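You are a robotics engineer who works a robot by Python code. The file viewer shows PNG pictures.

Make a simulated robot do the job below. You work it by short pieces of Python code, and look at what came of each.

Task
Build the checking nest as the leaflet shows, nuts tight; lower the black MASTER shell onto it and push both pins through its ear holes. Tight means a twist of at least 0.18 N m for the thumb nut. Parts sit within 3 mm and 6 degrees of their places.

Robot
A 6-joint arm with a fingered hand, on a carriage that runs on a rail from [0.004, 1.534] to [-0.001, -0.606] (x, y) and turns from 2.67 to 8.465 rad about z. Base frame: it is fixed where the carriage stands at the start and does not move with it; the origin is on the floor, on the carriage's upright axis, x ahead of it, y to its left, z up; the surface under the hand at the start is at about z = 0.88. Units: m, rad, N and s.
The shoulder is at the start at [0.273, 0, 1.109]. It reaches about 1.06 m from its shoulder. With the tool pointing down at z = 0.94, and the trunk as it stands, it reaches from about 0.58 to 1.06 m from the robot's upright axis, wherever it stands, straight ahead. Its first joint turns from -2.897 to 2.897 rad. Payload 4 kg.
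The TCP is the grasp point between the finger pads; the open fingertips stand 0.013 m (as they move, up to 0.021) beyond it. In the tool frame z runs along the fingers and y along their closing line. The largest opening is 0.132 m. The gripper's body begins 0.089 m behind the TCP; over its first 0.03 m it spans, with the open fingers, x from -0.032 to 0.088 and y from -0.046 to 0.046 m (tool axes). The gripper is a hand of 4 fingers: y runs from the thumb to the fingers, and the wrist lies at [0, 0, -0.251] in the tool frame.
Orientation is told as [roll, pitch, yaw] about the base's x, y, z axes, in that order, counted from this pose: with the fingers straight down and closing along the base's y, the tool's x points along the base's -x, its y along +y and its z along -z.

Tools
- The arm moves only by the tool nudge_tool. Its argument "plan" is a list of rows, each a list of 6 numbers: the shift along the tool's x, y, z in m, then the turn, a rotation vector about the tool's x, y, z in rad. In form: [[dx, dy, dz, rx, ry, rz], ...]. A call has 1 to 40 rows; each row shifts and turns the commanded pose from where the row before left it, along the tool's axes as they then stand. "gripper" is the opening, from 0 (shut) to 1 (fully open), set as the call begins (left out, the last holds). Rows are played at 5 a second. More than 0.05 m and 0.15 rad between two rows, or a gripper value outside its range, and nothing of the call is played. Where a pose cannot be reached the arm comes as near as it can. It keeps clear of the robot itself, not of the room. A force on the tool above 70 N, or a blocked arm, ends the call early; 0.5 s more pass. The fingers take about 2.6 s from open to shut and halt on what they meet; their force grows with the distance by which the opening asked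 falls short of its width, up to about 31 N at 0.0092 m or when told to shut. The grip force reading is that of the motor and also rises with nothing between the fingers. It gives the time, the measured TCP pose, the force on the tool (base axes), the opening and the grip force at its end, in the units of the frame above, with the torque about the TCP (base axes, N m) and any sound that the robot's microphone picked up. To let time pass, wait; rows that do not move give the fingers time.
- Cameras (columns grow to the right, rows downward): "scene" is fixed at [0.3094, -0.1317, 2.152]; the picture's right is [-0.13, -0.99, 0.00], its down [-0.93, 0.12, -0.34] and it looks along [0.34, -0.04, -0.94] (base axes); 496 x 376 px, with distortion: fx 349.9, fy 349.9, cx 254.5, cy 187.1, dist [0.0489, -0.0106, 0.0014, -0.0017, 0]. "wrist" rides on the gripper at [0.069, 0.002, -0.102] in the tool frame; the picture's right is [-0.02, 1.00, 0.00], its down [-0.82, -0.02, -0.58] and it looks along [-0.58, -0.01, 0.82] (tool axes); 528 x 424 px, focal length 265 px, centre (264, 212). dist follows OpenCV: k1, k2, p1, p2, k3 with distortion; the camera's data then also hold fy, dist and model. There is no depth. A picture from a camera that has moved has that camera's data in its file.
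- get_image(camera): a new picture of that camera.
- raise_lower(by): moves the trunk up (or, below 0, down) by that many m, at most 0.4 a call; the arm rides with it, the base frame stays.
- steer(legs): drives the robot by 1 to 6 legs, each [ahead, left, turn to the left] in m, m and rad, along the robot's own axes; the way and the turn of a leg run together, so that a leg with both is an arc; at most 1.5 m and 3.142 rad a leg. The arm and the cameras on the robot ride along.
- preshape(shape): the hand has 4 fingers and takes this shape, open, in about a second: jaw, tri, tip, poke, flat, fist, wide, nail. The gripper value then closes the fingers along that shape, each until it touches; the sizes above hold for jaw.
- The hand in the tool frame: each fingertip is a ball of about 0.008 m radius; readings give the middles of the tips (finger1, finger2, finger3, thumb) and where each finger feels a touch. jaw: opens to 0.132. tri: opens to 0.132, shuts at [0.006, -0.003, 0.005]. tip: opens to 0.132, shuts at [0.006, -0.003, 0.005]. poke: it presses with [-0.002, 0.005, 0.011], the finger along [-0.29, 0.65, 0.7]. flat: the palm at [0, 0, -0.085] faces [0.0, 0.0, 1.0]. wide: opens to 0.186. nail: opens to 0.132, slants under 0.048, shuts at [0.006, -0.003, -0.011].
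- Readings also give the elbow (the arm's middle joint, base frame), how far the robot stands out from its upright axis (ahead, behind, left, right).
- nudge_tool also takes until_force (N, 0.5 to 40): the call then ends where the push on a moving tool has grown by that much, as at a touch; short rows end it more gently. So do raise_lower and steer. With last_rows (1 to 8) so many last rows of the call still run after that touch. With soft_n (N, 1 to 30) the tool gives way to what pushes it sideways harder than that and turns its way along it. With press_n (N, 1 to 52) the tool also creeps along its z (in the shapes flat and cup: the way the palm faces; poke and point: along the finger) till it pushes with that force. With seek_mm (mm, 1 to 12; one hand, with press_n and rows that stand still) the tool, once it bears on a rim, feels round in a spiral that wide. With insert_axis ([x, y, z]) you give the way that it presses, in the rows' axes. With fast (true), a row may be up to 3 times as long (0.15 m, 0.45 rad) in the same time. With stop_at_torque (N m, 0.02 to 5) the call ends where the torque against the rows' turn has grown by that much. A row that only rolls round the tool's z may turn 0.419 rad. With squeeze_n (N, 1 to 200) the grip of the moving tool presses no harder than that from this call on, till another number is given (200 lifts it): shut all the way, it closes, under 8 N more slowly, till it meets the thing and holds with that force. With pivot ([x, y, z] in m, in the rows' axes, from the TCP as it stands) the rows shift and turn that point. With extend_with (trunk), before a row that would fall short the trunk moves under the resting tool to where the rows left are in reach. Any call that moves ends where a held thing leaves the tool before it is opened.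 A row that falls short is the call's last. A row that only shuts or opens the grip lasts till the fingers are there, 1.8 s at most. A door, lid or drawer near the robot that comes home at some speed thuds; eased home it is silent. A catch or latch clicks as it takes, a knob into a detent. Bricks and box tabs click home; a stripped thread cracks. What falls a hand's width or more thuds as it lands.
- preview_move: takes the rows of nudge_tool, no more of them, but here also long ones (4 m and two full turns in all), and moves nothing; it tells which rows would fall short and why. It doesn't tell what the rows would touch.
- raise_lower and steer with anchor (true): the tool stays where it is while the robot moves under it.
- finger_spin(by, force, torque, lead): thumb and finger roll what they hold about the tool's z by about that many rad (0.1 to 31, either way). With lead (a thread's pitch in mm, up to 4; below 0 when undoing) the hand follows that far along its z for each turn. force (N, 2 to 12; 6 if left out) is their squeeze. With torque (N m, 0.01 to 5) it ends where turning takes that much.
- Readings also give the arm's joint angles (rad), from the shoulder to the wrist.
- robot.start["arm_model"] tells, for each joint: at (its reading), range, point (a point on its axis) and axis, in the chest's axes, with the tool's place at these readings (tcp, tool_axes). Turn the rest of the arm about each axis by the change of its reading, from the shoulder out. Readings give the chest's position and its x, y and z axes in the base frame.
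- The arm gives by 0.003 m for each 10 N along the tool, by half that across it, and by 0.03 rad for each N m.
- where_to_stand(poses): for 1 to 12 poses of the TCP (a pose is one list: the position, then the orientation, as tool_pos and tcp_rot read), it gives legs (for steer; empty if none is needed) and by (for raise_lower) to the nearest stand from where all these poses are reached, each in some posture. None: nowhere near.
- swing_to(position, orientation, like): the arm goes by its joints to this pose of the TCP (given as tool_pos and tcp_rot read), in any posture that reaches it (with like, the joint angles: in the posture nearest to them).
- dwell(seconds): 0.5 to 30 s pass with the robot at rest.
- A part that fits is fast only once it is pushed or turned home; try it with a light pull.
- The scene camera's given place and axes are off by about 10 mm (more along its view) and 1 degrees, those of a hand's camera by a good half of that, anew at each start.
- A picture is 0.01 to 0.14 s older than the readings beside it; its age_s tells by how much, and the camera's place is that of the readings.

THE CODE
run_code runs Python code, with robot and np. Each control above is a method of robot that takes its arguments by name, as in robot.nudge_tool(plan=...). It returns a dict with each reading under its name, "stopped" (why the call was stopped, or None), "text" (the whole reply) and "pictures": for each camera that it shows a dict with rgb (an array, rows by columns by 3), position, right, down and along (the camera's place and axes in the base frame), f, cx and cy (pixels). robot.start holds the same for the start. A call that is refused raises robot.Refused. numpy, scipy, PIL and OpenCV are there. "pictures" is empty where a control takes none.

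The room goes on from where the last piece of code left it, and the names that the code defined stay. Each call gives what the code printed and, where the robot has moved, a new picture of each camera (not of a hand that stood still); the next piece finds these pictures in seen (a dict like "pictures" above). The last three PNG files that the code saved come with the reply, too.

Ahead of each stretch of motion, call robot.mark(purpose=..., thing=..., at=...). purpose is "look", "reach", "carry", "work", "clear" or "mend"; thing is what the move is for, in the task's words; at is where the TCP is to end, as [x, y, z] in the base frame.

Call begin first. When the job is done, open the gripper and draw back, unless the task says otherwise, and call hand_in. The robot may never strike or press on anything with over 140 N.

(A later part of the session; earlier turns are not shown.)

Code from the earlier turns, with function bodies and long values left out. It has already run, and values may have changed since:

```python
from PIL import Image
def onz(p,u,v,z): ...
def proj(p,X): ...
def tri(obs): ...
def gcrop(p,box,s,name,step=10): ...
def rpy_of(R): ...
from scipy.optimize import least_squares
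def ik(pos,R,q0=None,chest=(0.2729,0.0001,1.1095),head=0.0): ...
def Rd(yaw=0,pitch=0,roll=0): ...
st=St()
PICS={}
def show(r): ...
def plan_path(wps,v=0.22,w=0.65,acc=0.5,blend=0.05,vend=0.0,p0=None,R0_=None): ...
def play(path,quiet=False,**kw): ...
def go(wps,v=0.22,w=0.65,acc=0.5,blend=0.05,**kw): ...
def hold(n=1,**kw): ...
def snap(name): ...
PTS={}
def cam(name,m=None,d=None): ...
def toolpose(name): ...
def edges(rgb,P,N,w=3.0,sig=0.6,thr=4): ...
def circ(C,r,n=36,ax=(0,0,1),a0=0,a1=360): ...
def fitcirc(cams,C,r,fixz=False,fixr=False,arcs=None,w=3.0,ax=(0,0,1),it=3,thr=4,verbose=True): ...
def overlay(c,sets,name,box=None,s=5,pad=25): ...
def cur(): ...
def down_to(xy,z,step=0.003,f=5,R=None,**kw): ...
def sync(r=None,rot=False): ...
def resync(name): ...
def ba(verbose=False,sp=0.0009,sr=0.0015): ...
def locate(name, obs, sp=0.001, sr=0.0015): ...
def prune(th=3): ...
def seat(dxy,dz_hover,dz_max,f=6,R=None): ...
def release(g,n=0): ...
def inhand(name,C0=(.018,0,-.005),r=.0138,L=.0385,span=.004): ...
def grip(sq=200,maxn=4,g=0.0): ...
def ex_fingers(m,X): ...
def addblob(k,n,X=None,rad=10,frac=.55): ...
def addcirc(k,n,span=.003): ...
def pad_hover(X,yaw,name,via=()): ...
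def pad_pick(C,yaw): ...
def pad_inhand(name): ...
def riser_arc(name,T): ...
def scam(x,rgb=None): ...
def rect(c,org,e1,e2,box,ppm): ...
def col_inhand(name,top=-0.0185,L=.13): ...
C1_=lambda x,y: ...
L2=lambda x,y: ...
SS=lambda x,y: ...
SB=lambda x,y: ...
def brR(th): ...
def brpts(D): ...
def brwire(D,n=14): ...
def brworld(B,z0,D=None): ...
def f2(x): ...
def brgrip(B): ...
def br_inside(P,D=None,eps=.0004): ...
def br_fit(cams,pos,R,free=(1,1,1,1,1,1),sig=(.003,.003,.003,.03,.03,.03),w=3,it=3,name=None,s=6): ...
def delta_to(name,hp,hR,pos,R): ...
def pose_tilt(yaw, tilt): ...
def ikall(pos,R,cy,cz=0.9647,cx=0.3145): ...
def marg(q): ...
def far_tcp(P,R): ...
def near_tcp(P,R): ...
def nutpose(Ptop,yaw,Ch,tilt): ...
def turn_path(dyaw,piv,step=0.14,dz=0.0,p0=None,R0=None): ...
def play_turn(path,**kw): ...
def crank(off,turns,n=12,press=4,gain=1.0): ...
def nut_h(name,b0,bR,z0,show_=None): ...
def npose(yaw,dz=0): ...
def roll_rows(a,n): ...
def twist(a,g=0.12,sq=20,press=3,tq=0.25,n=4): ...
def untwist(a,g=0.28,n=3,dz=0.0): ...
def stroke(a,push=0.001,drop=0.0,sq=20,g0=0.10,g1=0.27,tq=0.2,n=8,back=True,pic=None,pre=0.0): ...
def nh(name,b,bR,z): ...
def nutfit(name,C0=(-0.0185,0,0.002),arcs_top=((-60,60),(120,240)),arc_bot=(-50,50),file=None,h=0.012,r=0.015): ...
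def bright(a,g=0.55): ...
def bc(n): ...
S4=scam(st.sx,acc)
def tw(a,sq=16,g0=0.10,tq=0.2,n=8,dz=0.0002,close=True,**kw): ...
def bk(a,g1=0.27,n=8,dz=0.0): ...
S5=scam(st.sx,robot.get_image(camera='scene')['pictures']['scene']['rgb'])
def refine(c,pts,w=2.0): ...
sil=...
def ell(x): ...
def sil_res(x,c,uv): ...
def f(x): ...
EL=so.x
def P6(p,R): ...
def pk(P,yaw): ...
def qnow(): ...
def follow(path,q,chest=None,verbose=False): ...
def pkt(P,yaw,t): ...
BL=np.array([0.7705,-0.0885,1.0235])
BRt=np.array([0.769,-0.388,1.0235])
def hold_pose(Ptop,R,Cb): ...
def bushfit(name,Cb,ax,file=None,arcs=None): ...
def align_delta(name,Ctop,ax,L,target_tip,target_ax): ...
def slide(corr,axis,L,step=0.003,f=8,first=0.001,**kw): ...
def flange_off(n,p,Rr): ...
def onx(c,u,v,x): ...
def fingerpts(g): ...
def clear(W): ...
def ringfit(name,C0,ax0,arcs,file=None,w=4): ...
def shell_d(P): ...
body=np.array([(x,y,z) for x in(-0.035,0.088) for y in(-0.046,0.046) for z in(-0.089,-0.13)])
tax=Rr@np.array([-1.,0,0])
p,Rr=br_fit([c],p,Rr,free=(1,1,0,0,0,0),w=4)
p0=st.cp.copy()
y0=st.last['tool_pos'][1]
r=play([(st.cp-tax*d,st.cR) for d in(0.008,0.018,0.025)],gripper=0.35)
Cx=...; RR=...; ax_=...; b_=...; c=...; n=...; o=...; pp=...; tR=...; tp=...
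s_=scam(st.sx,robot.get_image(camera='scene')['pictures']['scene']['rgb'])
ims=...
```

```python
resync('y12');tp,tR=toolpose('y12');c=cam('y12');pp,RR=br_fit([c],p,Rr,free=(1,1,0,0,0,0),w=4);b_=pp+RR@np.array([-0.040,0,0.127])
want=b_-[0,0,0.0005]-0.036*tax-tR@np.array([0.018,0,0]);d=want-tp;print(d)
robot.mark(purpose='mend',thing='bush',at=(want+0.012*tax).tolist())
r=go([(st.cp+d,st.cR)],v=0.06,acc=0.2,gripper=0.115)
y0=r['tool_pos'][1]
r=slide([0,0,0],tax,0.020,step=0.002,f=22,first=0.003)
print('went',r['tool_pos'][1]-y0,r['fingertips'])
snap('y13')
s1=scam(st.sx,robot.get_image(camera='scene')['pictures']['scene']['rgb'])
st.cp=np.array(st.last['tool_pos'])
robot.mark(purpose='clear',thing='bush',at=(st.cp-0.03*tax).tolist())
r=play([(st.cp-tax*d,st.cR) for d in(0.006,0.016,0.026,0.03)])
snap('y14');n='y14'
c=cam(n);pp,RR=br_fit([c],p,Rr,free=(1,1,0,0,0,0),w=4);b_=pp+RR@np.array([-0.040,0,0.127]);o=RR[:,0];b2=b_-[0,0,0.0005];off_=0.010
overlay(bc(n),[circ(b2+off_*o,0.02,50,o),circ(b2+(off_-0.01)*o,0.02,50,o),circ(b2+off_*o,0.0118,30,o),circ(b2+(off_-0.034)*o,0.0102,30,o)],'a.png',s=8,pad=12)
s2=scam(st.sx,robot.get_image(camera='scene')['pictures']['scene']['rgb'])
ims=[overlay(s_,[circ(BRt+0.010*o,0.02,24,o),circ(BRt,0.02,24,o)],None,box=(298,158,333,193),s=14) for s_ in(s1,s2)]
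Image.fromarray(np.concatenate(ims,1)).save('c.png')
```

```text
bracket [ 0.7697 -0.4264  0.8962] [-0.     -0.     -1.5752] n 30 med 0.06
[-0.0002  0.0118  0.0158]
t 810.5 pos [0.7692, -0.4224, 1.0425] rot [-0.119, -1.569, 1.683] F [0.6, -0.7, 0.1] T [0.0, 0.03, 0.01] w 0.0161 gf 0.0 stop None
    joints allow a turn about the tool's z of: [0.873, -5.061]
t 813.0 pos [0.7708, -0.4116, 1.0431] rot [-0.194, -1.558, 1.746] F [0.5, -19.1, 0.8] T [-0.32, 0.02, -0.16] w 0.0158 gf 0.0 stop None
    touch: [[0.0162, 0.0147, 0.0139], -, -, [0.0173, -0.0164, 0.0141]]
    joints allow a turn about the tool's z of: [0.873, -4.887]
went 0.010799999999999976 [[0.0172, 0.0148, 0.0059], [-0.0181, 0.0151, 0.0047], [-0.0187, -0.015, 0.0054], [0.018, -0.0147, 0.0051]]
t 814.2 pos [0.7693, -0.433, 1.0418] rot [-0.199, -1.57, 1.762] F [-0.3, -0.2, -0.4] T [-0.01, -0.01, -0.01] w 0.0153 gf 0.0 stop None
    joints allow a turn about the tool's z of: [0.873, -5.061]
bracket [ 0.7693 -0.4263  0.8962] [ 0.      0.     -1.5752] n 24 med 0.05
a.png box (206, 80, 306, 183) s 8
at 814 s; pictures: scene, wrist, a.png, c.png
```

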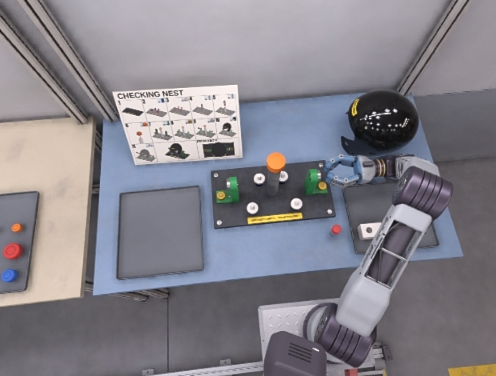

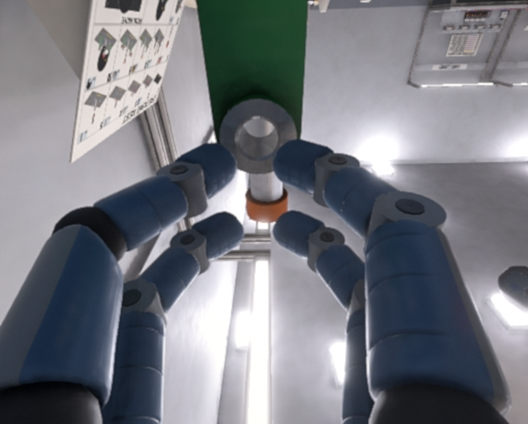

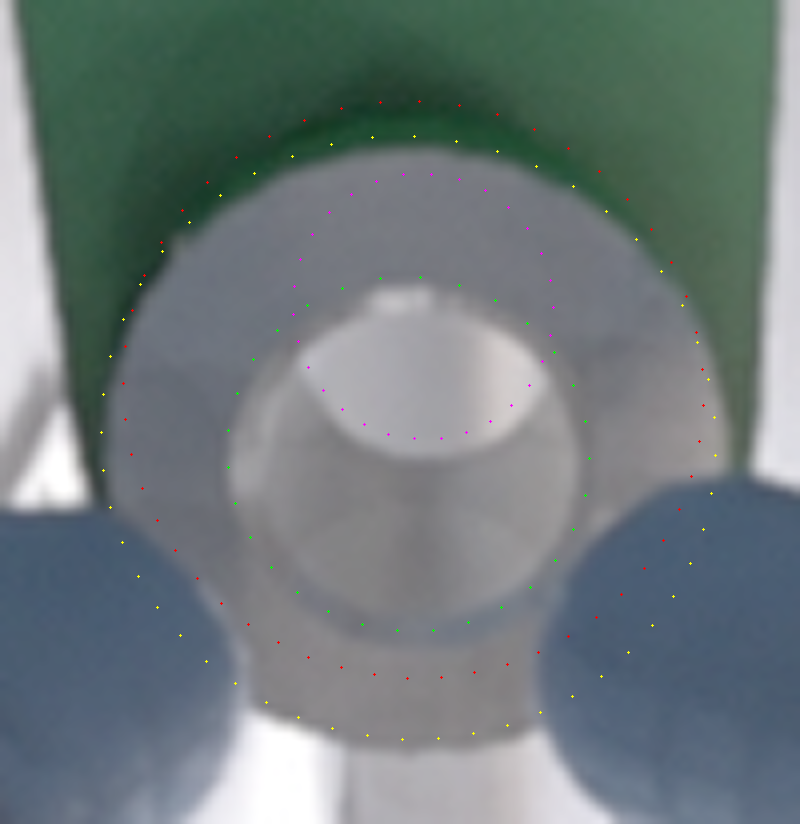

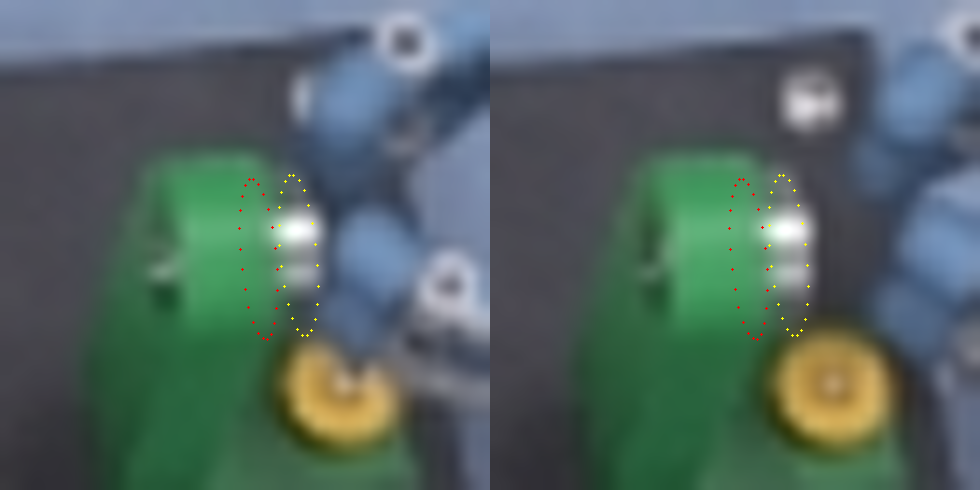

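```python
resync('y14');Rsh=Rd(np.radians(-110))
wps=[(np.array([0.772,-0.455,1.10]),pose_tilt(-1.5*np.pi,np.radians(-62))),(np.array([0.83,-0.44,1.19]),pose_tilt(np.radians(-215),np.radians(-15))),(np.array([0.93,-0.39,1.20]),Rsh)]
path=plan_path(wps,v=0.24,w=0.7);Q,info=follow(path,qnow());print(info,len(path))
print('shell: body',min(shell_d(p_+body@R_.T).min() for p_,R_ in path).round(3),'wrist centre',min(shell_d(p_+R_@[0,0,-0.251]).min() for p_,R_ in path).round(3))
CHA=(0.271,-0.52,1.108);qh,_=ik(np.array([0.93,-0.55,1.2]),Rsh,Q[-1],chest=CHA)
print(follow(plan_path([np.array([0.965,-0.65,1.16]),np.array([0.97,-0.664,1.04])],p0=np.array([0.93,-0.55,1.2]),R0_=Rsh),qh,CHA)[1])
if info['err']<1e-3:
    robot.mark(purpose='reach',thing='MASTER shell',at=[0.97,-0.664,1.05])
    r=play(path,gripper=1.0)
    r=robot.preshape(shape='wide');st.last=r;show(r);print(r['fingertips'])
    r=robot.steer(legs=[[0,-0.16,0]]);st.last=r;print(r['text']);sync()
    snap('z1');resync('z1')
    Image.fromarray(bright(PICS['z1']['rgb'])).resize((1584,1272),Image.BICUBIC).save('a.png')
```

```text
{'err': np.float64(0.0), 'marg': [2.28, 1.17, 0.89, 1.8, 0.16, 0.73], 'step': np.float64(0.13), 'j5min': np.float64(1.53)} 28
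shell: body 0.06 wrist centre 0.097
{'err': np.float64(0.0), 'marg': [2.66, 1.22, 0.83, 2.86, 0.47, 2.71], 'step': np.float64(0.09), 'j5min': np.float64(1.28)}
t 821.0 pos [0.9299, -0.3923, 1.1993] rot [-0.002, 0.003, -1.921] F [-0.5, -0.4, -0.7] T [-0.01, -0.02, -0.02] w 0.1316 gf 0.0 stop None
    joints allow a turn about the tool's z of: [2.618, -3.316]
t 821.9 pos [0.9299, -0.3923, 1.1994] rot [-0.002, 0.001, -1.921] F [-0.2, -0.1, 0.0] T [0.01, 0.0, 0.0] w 0.1851 gf 0.0 stop None
[[0.0175, 0.1009, -0.0119], [-0.0173, 0.1019, -0.0118], [-0.018, -0.1006, -0.0117], [0.0182, -0.1005, -0.0138]]
clock: 823.4
tool_pos: [0.9292, -0.5514, 1.2004]
tcp_rot: [-0.002, 0.005, -1.923]
contact_force: [-1.0, 0.7, 0.1]
torque: [0.01, -0.01, -0.01]
grip_width: 0.1856
finger_force: 0.0
shape: wide
fingertips: [[0.0183, 0.1017, -0.0125], [-0.0173, 0.1019, -0.0118], [-0.018, -0.1006, -0.0117], [0.0182, -0.1005, -0.0138]]
joint angles: [0.04, 0.628, 0.0, 0.988, 0.003, 1.527, 0.304]
elbow: [0.5547, -0.5301, 1.4293]
trunk travel left (down, up): [-0.425, 0.203]
robot x, y, heading: [0.003, -0.5193, -0.009]
stands out: [1.047, 0.3, 2.281, 0.321]
chest position: [0.2722, -0.5193, 1.1095]
chest axes: [[1.0, -0.0094, 0.0], [0.0094, 1.0, 0.0], [0.0, 0.0, 1.0]]
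at 823 s; pictures: scene, wrist, a.png
```

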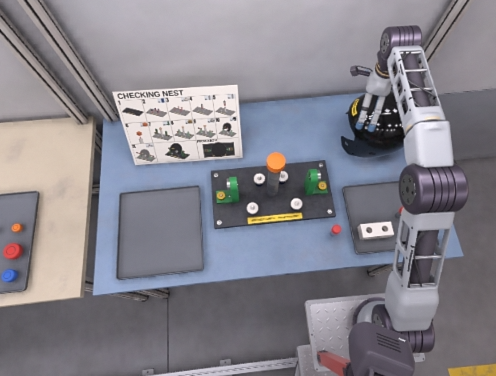

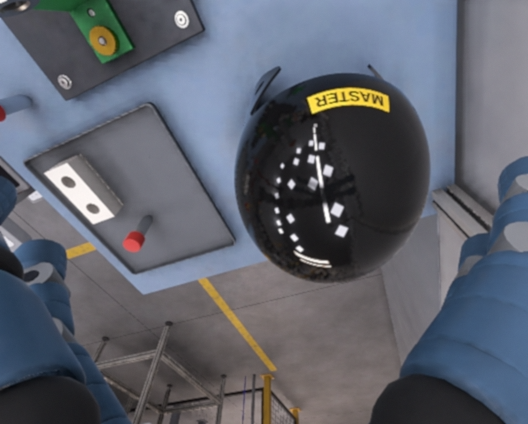

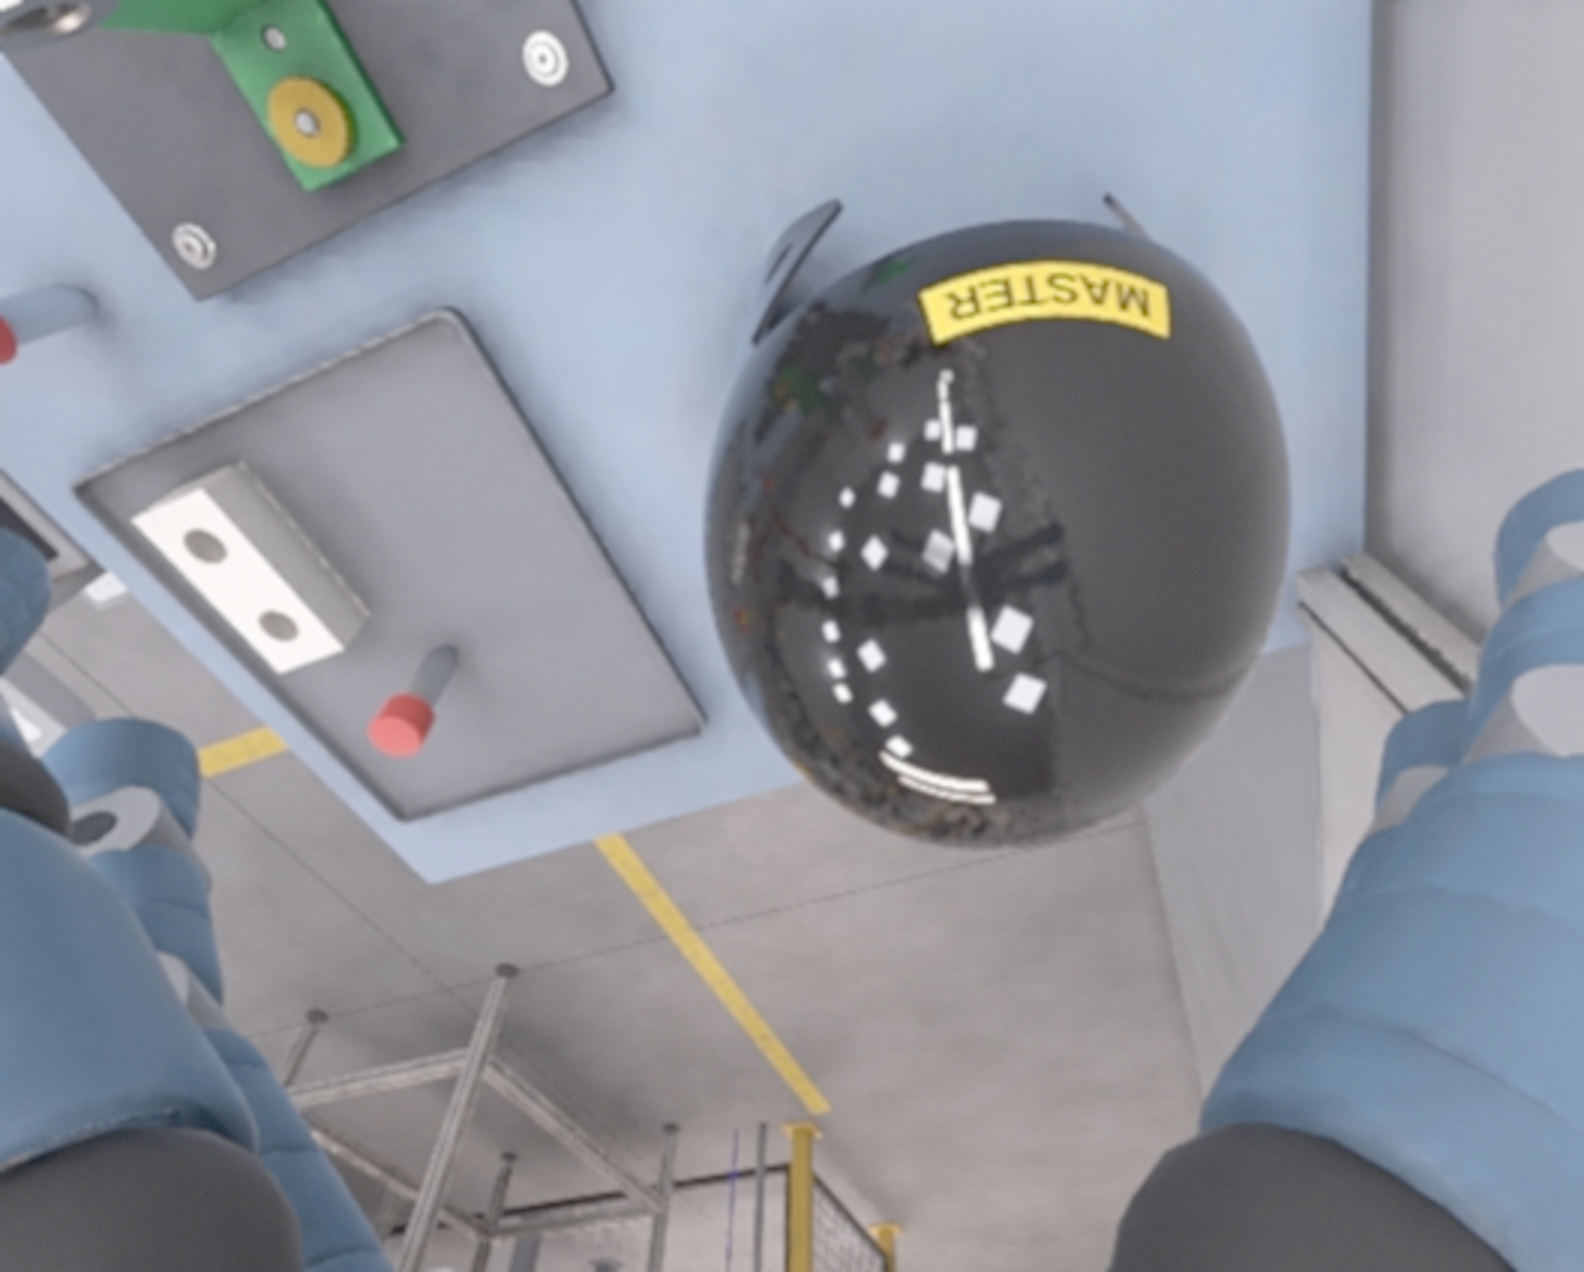

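```python
Z=cam('z1')
print('nut check',onz(Z,102.3,40.3,0.9227),'plate corner',onz(Z,203.3,29.5,0.8965),onz(Z,65.5,97.5,0.8965))
gcrop(bc('z1'),(240,55,400,125),9,'a.png')
print(list(PTS.items())[:40])
```

```text
nut check [ 0.7722 -0.4286  0.9227] plate corner [ 0.8855 -0.4628  0.8965] [ 0.6612 -0.4598  0.8965]
[('screwTL', array([ 0.8656, -0.0337,  0.8995])), ('screwBL', array([ 0.6744, -0.0334,  0.9022])), ('pegBackL', array([ 0.813 , -0.1945,  0.9095])), ('pegFrontL', array([ 0.7029, -0.1592,  0.9085])), ('dowelL', array([ 0.7703, -0.0788,  0.9046])), ('studL', array([ 0.7706, -0.0488,  0.9224])), ('riser1top', array([0.8919, 0.1875, 0.9256])), ('riser2top', array([0.8714, 0.0466, 0.9247])), ('pad2', array([ 0.5838, -0.0857,  0.9151])), ('pad3', array([ 0.5593, -0.1465,  0.9185])), ('pad4', array([ 0.5196, -0.0249,  0.9136])), ('leafBR', array([ 0.9325, -0.1434,  0.8859])), ('cornerTL', array([ 0.8841, -0.0149,  0.8948])), ('label1', array([ 0.6579, -0.1358,  0.8995])), ('label2', array([ 0.6821, -0.137 ,  0.8974])), ('centre', array([ 0.7699, -0.2382,  0.9133])), ('pegBackR', array([ 0.8133, -0.282 ,  0.9079])), ('topBL', array([ 0.8137, -0.1949,  0.935 ])), ('topBR', array([ 0.8127, -0.2812,  0.9354])), ('topFL', array([ 0.7031, -0.1586,  0.9365])), ('topFR', array([ 0.7032, -0.3168,  0.9365])), ('dowelR', array([ 0.7697, -0.3981,  0.9035])), ('studR', array([ 0.7695, -0.428 ,  0.9227]))]
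at 823 s; pictures: a.png
```

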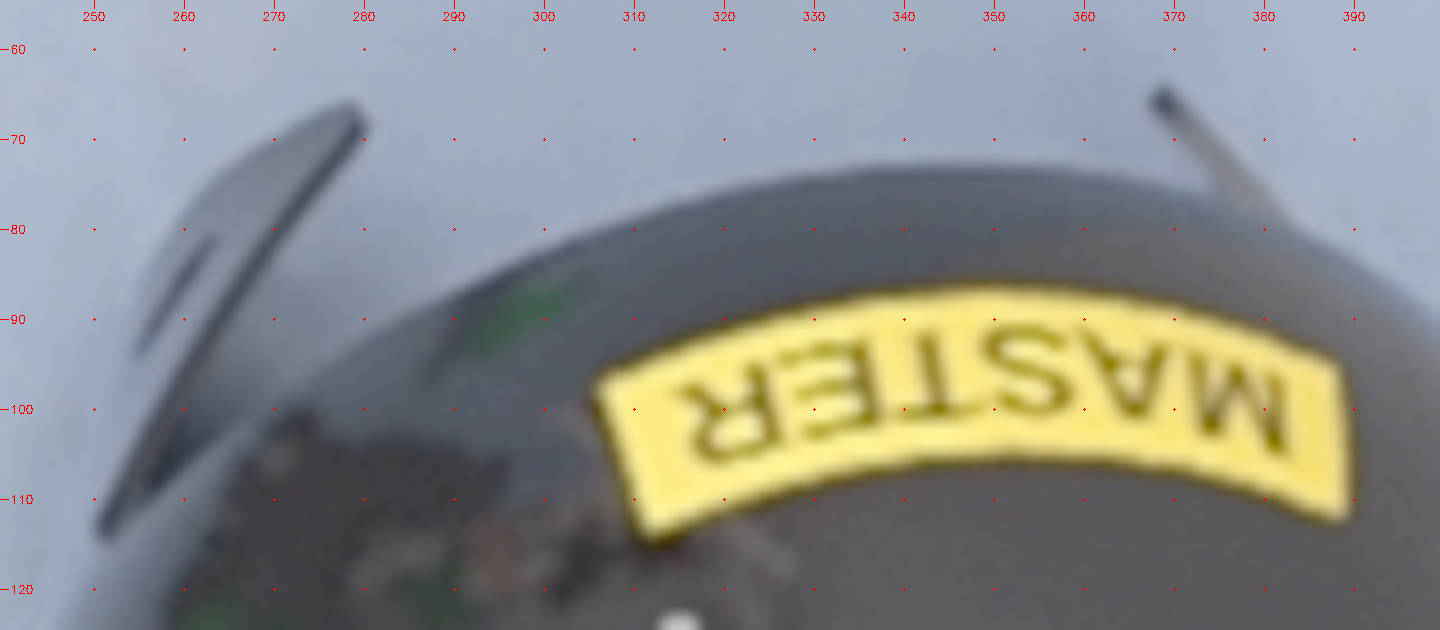

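```python
A=cam('b1h');G=cam('b1g');B=cam('tr1')
gcrop(bc('b1g'),(160,270,290,424),6,'b.png')
def silpts(c,x,a0,a1,n,w=4):
    C,a,R=ell(x);o=R.T@(c['position']-C)/a;d=np.linalg.norm(o);u=o/d;cc=u/d;rr=np.sqrt(1-1/d**2)
    P=(circ(cc,rr,120,u)*a)@R.T+C;uv=proj(c,P);m=uv.mean(0);ang=np.degrees(np.arctan2(uv[:,1]-m[1],uv[:,0]-m[0]))
    T=np.roll(uv,-1,0)-np.roll(uv,1,0);N=np.c_[T[:,1],-T[:,0]];N/=np.linalg.norm(N,axis=1)[:,None]+1e-9
    k=((ang-a0)%360<(a1-a0))&(uv[:,0]>5)&(uv[:,0]<c['rgb'].shape[1]-6)&(uv[:,1]>5)&(uv[:,1]<c['rgb'].shape[0]-6)
    E,ok=edges(c['rgb'],uv[k],N[k],w,thr=3);return E[ok][::n]
sil['Z']=(Z,refine(Z,np.array([(745,365),(722,425),(708,490),(704,550),(712,620),(735,690),(770,745),(815,790),(875,825),(940,843),(1010,848),(1080,833),(1140,800),(1195,755),(1240,690),(1272,620),(1288,550),(1290,480),(1278,410),(1255,345),(1215,285)])/3-0.33,2.5))
obs=[('lb',1,A,206.5,375.5),('lt',1,A,197.5,400),('lb',-1,A,256.5,401.5),('lt',-1,A,246.5,421.5),
('lb',1,Z,305.6,96.8),('lt',1,Z,311.2,114.8),('lb',-1,Z,388.3,95.3),('lt',-1,Z,389.6,112.6),
('lb',1,S5,352.5,116),('lt',1,S5,357,113),('lb',-1,S5,356,98.3),('lt',-1,S5,359.3,99),
('j',1,A,219.5,262),('j',1,Z,279.5,67.5),('j',-1,Z,368.7,65),('j',1,S4,341,135.7),('j',-1,S4,345.3,113),
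('e',1,B,297,311),('e',1,S5,371.7,153),('e',-1,G,231,413.5)]
KI={'lb':0,'lt':1,'j':2,'e':3}
def feat(x,k,s):
    C,a,R=ell(x);q=x[8+3*KI[k]:11+3*KI[k]]*[1,s,1];return C+R@q
def f(x):
    r1=np.concatenate([sil_res(x,*v) for v in sil.values()])
    r2=np.concatenate([(proj(c,feat(x,k,s))[0]-[u,v])*(0.7 if c is not S4 and c is not S5 else 1) for k,s,c,u,v in obs])
    return np.r_[r1,r2,x[7]/0.002]
x0=np.r_[EL,0.106,0.038,0.067,0.096,0.031,0.083,0.12,0.055,-0.052,0.0,0.112,-0.031]
so=least_squares(f,x0,x_scale=[.01]*6+[.1]*2+[.01]*12,loss='soft_l1',f_scale=1);EL=so.x
print(EL[:8].round(4),'head deg',np.degrees(EL[6]));print(EL[8:].reshape(4,3).round(4));print(np.round(so.fun,1))
C,a,R=ell(EL);print('top',C[2]+a[2],'ear mid',feat(EL,'e',0))
```

```text
[ 0.9682 -0.6646  0.9949  0.1306  0.1121  0.1299  1.2131 -0.    ] head deg 69.50325797012704
[[ 0.1106  0.0356  0.0606]
 [ 0.1004  0.0325  0.0765]
 [ 0.1202  0.0537 -0.0585]
 [-0.0009  0.107  -0.0377]]
[-0.7  0.4  0.  -0.4 -0.4 -0.5 -0.6 -0.1  0.1  0.2 -0.1  0.2  0.4  0.2 -0.3 -0.4 -0.5  3.2  0.5 -0.6 -0.6 -0.4 -0.2  0.2  0.3  0.4 -1.2 -0.6 -0.7  0.2  0.3
  0.5  0.3  0.3  0.2 -0.  -0.6 -0.4  0.1 -1.2  0.2  0.4  0.3  0.5  0.5  0.2  0.5  0.1  0.4  0.   0.4 -0.2 -0.   0.1  0.   0.6 -0.2  0.   0.5  0.3 -0.2  0.4
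 -0.3 -0.1 -0.6  0.3 -0.7  1.3 -0.1 -0.7  0.4  0.1 -0.1  0.   0.1  0.2 -0.1  0.3  0.1 -0.1 -0.4  0.3  0.2 -0.5  0.6 -0.2 -0. ]
top 1.1248781081143948 ear mid [ 0.9679 -0.6654  0.9573]
at 823 s; pictures: b.png
```

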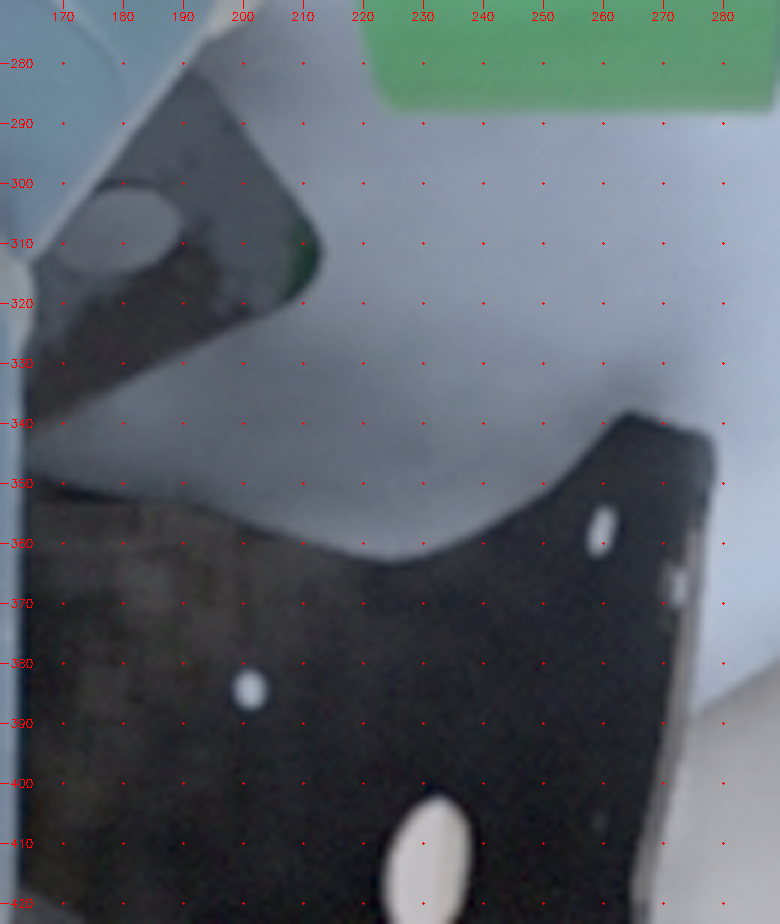

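```python
C,a,R=ell(EL)
for u,v in[(278,342),(264,338),(252,351),(240,359),(225,363),(208,359),(190,353.5),(175,352),(164,348.5)]:
    print('G',(u,v),(R.T@(onz(G,u,v,0.88)-C)).round(3))
for u,v in[(260,299),(248,314),(235,320),(222,322),(205,318),(185,313),(170,309),(163,305)]:
    print('A',(u,v),(R.T@(onz(A,u,v,0.88)-C)).round(3))
for u,v in[(352,279),(336,271.5),(320,275),(300,281),(278,289),(270,297)]:
    print('B',(u,v),(R.T@(onz(B,u,v,0.88)-C)).round(3))
print(R.T@(tri([(G,225,363),(A,222,322)])[0]-C),R.T@(tri([(G,264,338),(A,260,299)])[0]-C))
for n in('leaf1','x5'):
    pass
gcrop(cam('leaf1'),(120,215,360,345),6,'a.png')
```

```text
G (278, 342) [ 0.077 -0.113 -0.115]
G (264, 338) [ 0.067 -0.091 -0.115]
G (252, 351) [ 0.028 -0.11  -0.115]
G (240, 359) [-0.004 -0.118 -0.115]
G (225, 363) [-0.033 -0.113 -0.115]
G (208, 359) [-0.046 -0.086 -0.115]
G (190, 353.5) [-0.057 -0.056 -0.115]
G (175, 352) [-0.072 -0.038 -0.115]
G (164, 348.5) [-0.078 -0.02  -0.115]
A (260, 299) [ 0.066 -0.092 -0.115]
A (248, 314) [ 0.021 -0.112 -0.115]
A (235, 320) [-0.01  -0.112 -0.115]
A (222, 322) [-0.033 -0.102 -0.115]
A (205, 318) [-0.05  -0.074 -0.115]
A (185, 313) [-0.067 -0.041 -0.115]
A (170, 309) [-0.08  -0.016 -0.115]
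A (163, 305) [-0.08  -0.001 -0.115]
B (352, 279) [ 0.1    0.061 -0.115]
B (336, 271.5) [ 0.075  0.089 -0.115]
B (320, 275) [ 0.046  0.087 -0.115]
B (300, 281) [ 0.009  0.081 -0.115]
B (278, 289) [-0.036  0.07  -0.115]
B (270, 297) [-0.056  0.05  -0.115]
[-0.011  -0.0868 -0.099 ] [ 0.0634 -0.0952 -0.1181]
at 823 s; pictures: a.png
```

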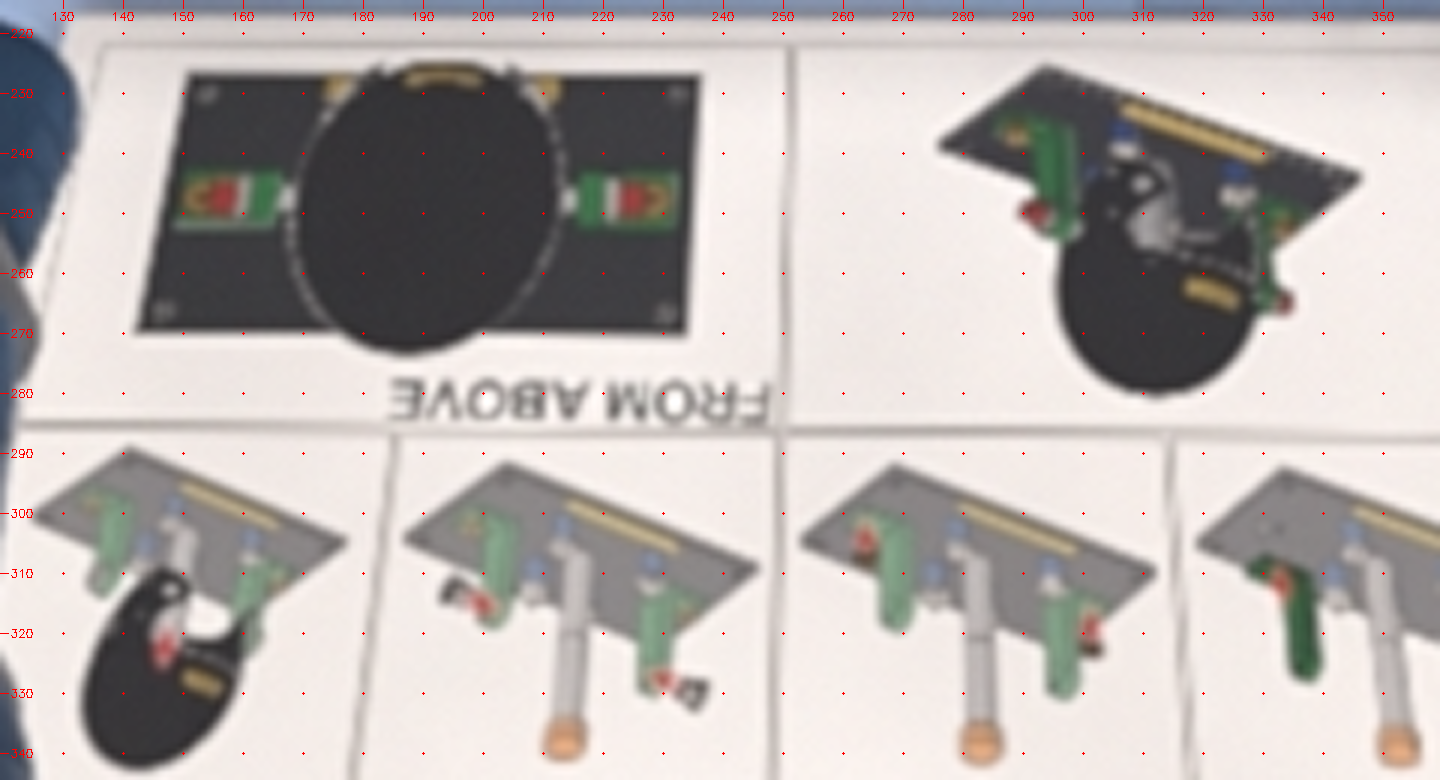

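```python
tp,tR=toolpose('z1');off=st.cp-tp;print(off)
HS=EL[6];Rsh=Rd(HS-np.pi);Rc=Rsh@tR.T@st.cR
Cs=EL[:3].copy();pg=np.r_[Cs[:2],1.085]+off
r=go([(np.r_[pg[:2],1.165],Rc),(pg,Rc)],v=0.16,blend=0.04)
snap('z2');Z2=cam('z2');tp,tR=toolpose('z2');print(tp,rpy_of(tR))
sets=[np.array([feat(EL,k,s) for k in('lb','lt','j') for s in(1,-1)])]
C,a,R=ell(EL);o=R.T@(Z2['position']-C)/a;d=np.linalg.norm(o);u=o/d;sets.append((circ(u/d,np.sqrt(1-1/d**2),150,u)*a)@R.T+C)
overlay(bc('z2'),sets,'a.png',box=(0,0,528,424),s=3)
s_=scam(st.sx,robot.get_image(camera='scene')['pictures']['scene']['rgb']);gcrop(dict(s_,rgb=bright(s_['rgb'])),(325,55,445,175),8,'b.png')
```

```text
[-0.001  -0.0011  0.0004]
t 826.3 pos [0.9672, -0.6623, 1.0848] rot [-0.002, 0.004, -1.923] F [0.3, -0.8, 0.0] T [0.01, 0.01, 0.03] w 0.1856 gf 0.1 stop None
    joints allow a turn about the tool's z of: [2.793, -3.142]
[ 0.967  -0.6616  1.0848] [-0.      0.0022 -1.9266]
a.png box (0, 0, 528, 424) s 3
at 826 s; pictures: scene, wrist, a.png, b.png
```

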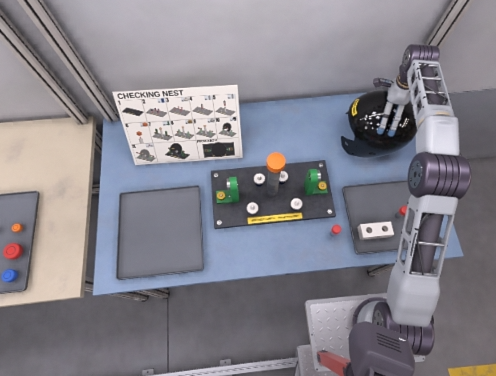

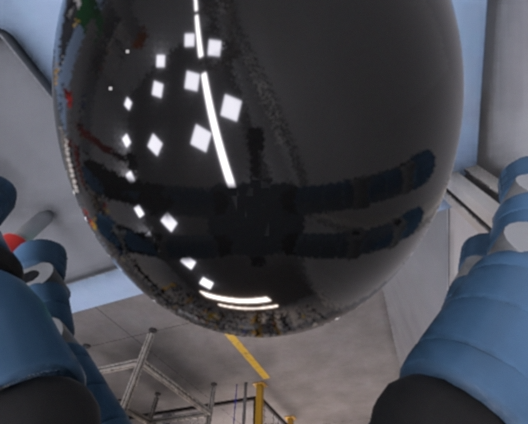

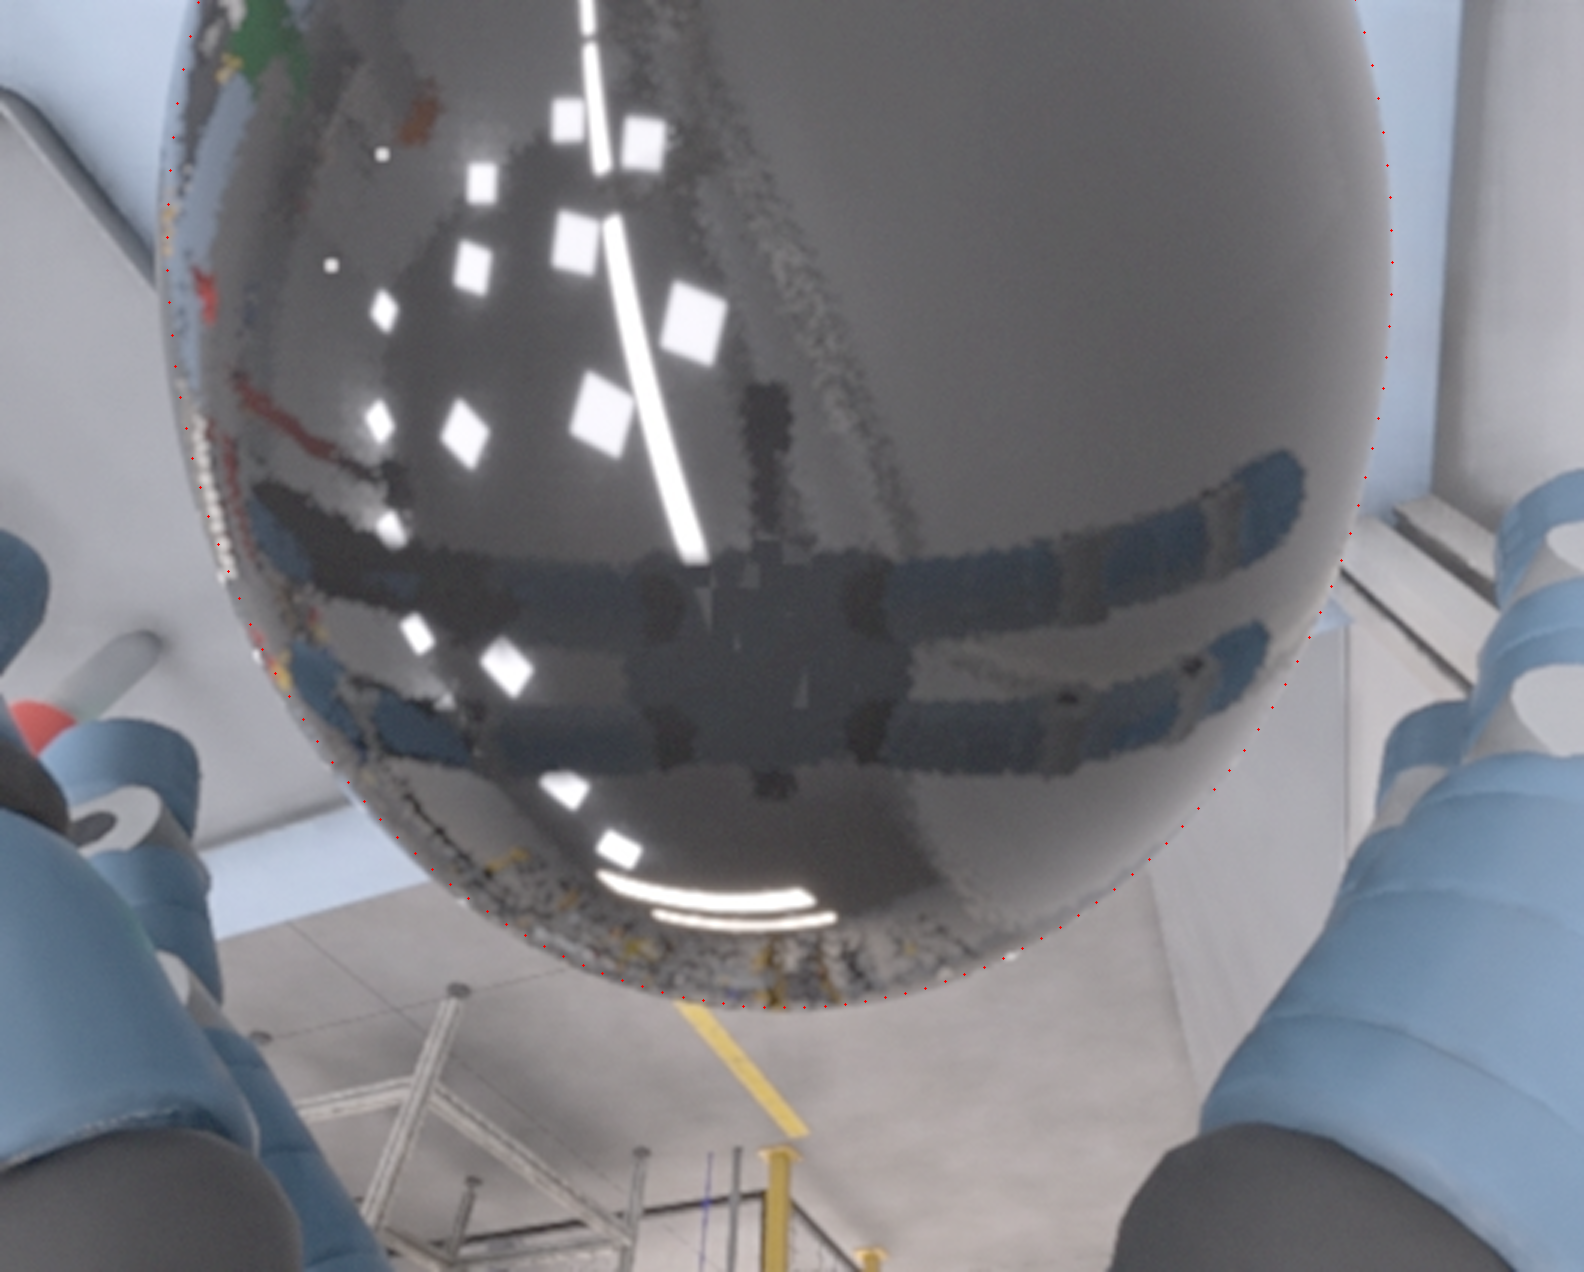

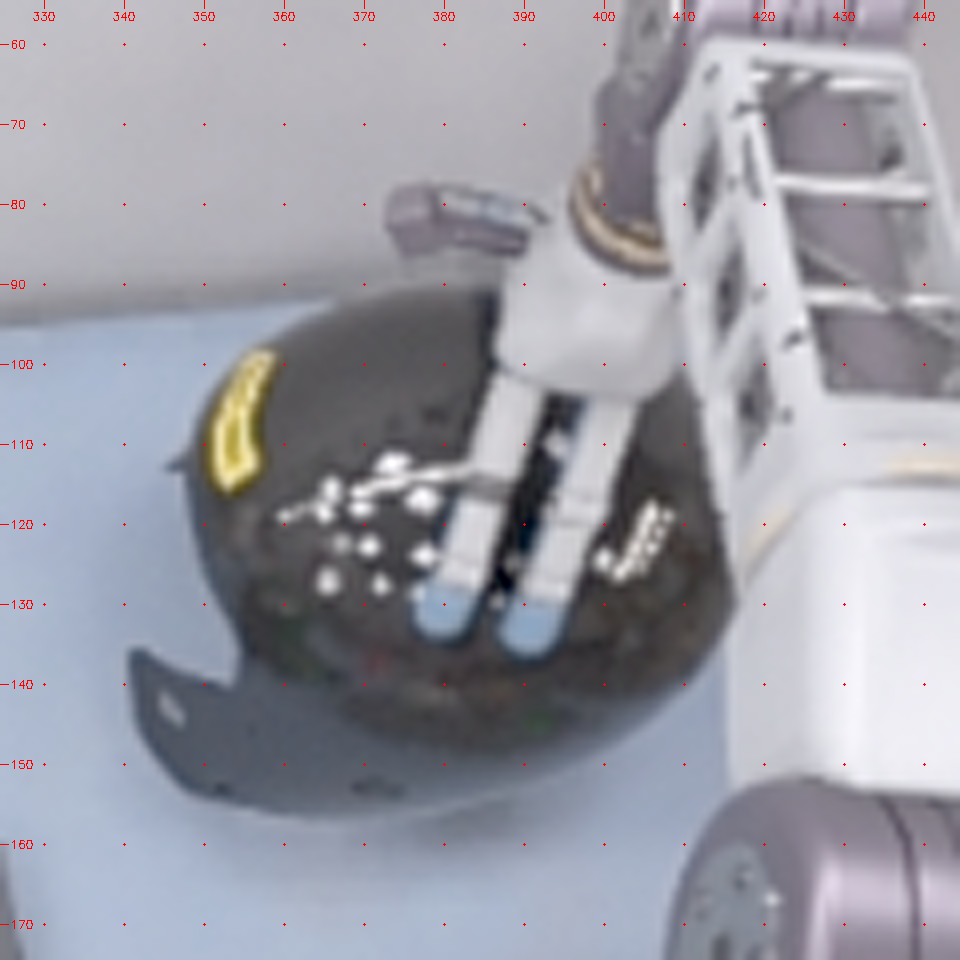

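```python
def shellfit(name,x,arcs=((150,260),(-75,140)),free_rot=False,file=None,w=5):
    c=cam(name);x=x.copy()
    for k in range(3):
        uv=np.concatenate([silpts(c,x,a0,a1,1,w if k==0 else 2.5) for a0,a1 in arcs])
        def f(d): 
            y=x.copy();y[:3]+=d;return np.r_[sil_res(y,c,uv),d/0.02]
        so=least_squares(f,np.zeros(3),x_scale=.001,loss='cauchy',f_scale=.6);x[:3]+=so.x
    print(name,'centre',x[:3],'med',np.median(np.abs(so.fun)).round(2),len(uv));return x
x2_=shellfit('z2',EL);print('in tool',tR.T@(x2_[:3]-tp))
d=x2_[:2]-tp[:2];print(d)
r=down_to(st.cp[:2]+d,1.035,step=0.004,f=3)
print(r['fingertips'])
snap('z3');x3_=shellfit('z3',x2_);tp,tR=toolpose('z3');print('in tool',tR.T@(x3_[:3]-tp))
s_=scam(st.sx,robot.get_image(camera='scene')['pictures']['scene']['rgb']);gcrop(dict(s_,rgb=bright(s_['rgb'])),(325,55,445,175),8,'b.png')
Image.fromarray(bright(PICS['z3']['rgb'])).resize((1056,848),Image.BICUBIC).save('a.png')
```

```text
z2 centre [ 0.9675 -0.6641  0.9956] med 0.19 72
in tool [-0.0023  0.0013  0.0891]
[ 0.0005 -0.0025]
t 828.9 pos [0.9665, -0.6685, 1.0555] rot [-0.003, 0.004, -1.923] F [-2.4, 0.0, 1.1] T [-0.01, 0.01, -0.04] w 0.1852 gf 0.1 stop stopped in row 10: the force on the tool changed by as much as was asked; the commanded pose now lies on the row's line, as far along as the tool got
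    touch: [-, [-0.0169, 0.0791, -0.0311], [-0.0167, -0.0803, -0.0314], [0.0183, -0.0953, -0.0105]]
    joints allow a turn about the tool's z of: [2.793, -3.142]
    stopped in row 10: the force on the tool changed by as much as was asked; the commanded pose now lies on the row's line, as far along as the tool got
[[0.0176, 0.1027, -0.0129], [-0.0187, 0.1027, -0.0125], [-0.0176, -0.1026, -0.0132], [0.0182, -0.1005, -0.0138]]
z3 centre [ 0.9677 -0.6643  0.9955] med 0.22 45
in tool [0.0025 0.0001 0.0598]
at 829 s; pictures: scene, wrist, b.png, a.png
```

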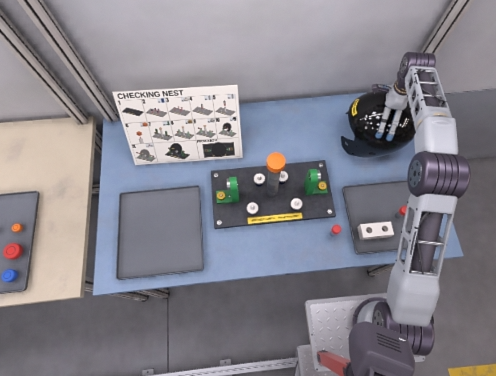

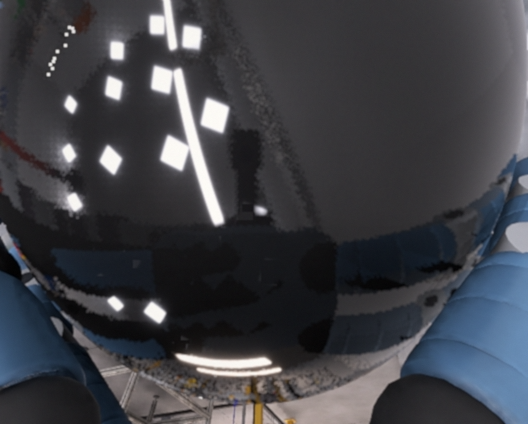

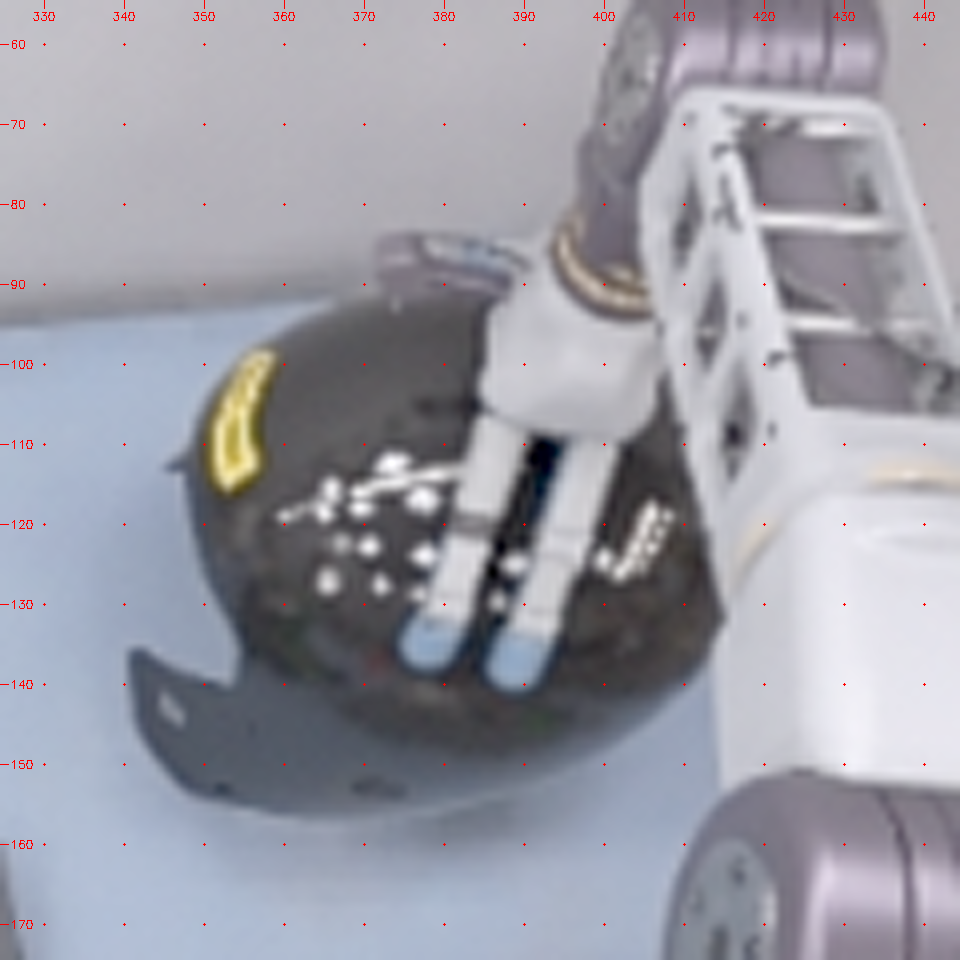

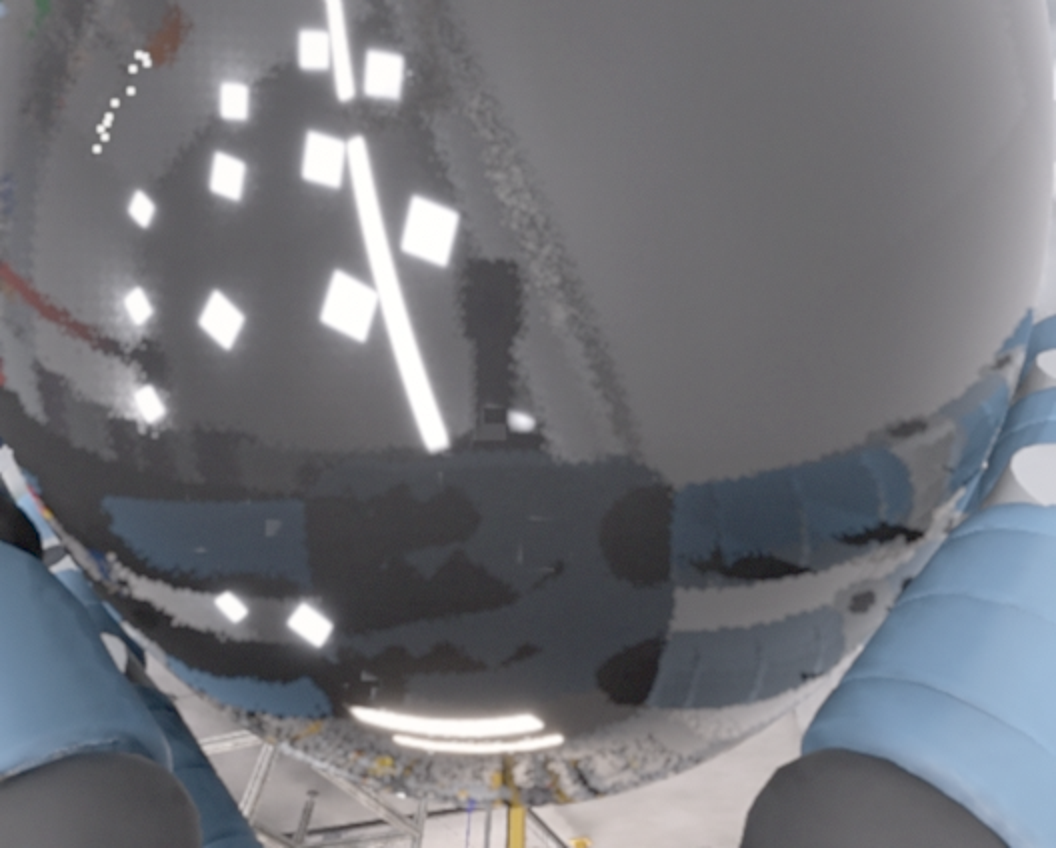

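```python
r=play([(st.cp+[0.0005,0.001,-0.002*k],st.cR) for k in range(1,9)],until_force=14)
print(r['fingertips'])
snap('z4');x4_=shellfit('z4',x3_,arcs=((20,160),));tp,tR=toolpose('z4');print('in tool',tR.T@(x4_[:3]-tp))
```

```text
t 830.8 pos [0.9675, -0.6658, 1.0545] rot [0.002, 0.003, -1.923] F [-2.7, 0.6, 4.1] T [0.01, 0.04, -0.04] w 0.1841 gf 0.0 stop stopped in row 7: the force on the tool changed by as much as was asked; the commanded pose now lies on the row's line, as far along as the tool got
    touch: [[0.0173, 0.0783, -0.0355], [-0.0172, 0.0717, -0.0401], [-0.0184, -0.092, -0.015], [0.0175, -0.0939, -0.011]]
    joints allow a turn about the tool's z of: [2.793, -3.142]
    stopped in row 7: the force on the tool changed by as much as was asked; the commanded pose now lies on the row's line, as far along as the tool got
[[0.0176, 0.1027, -0.0129], [-0.0173, 0.1052, -0.015], [-0.0182, -0.1012, -0.0118], [0.0179, -0.0998, -0.0143]]
z4 centre [ 0.9689 -0.6616  0.9957] med 0.3 33
in tool [ 0.0044 -0.0006  0.0573]
at 831 s; pictures: scene, wrist
```

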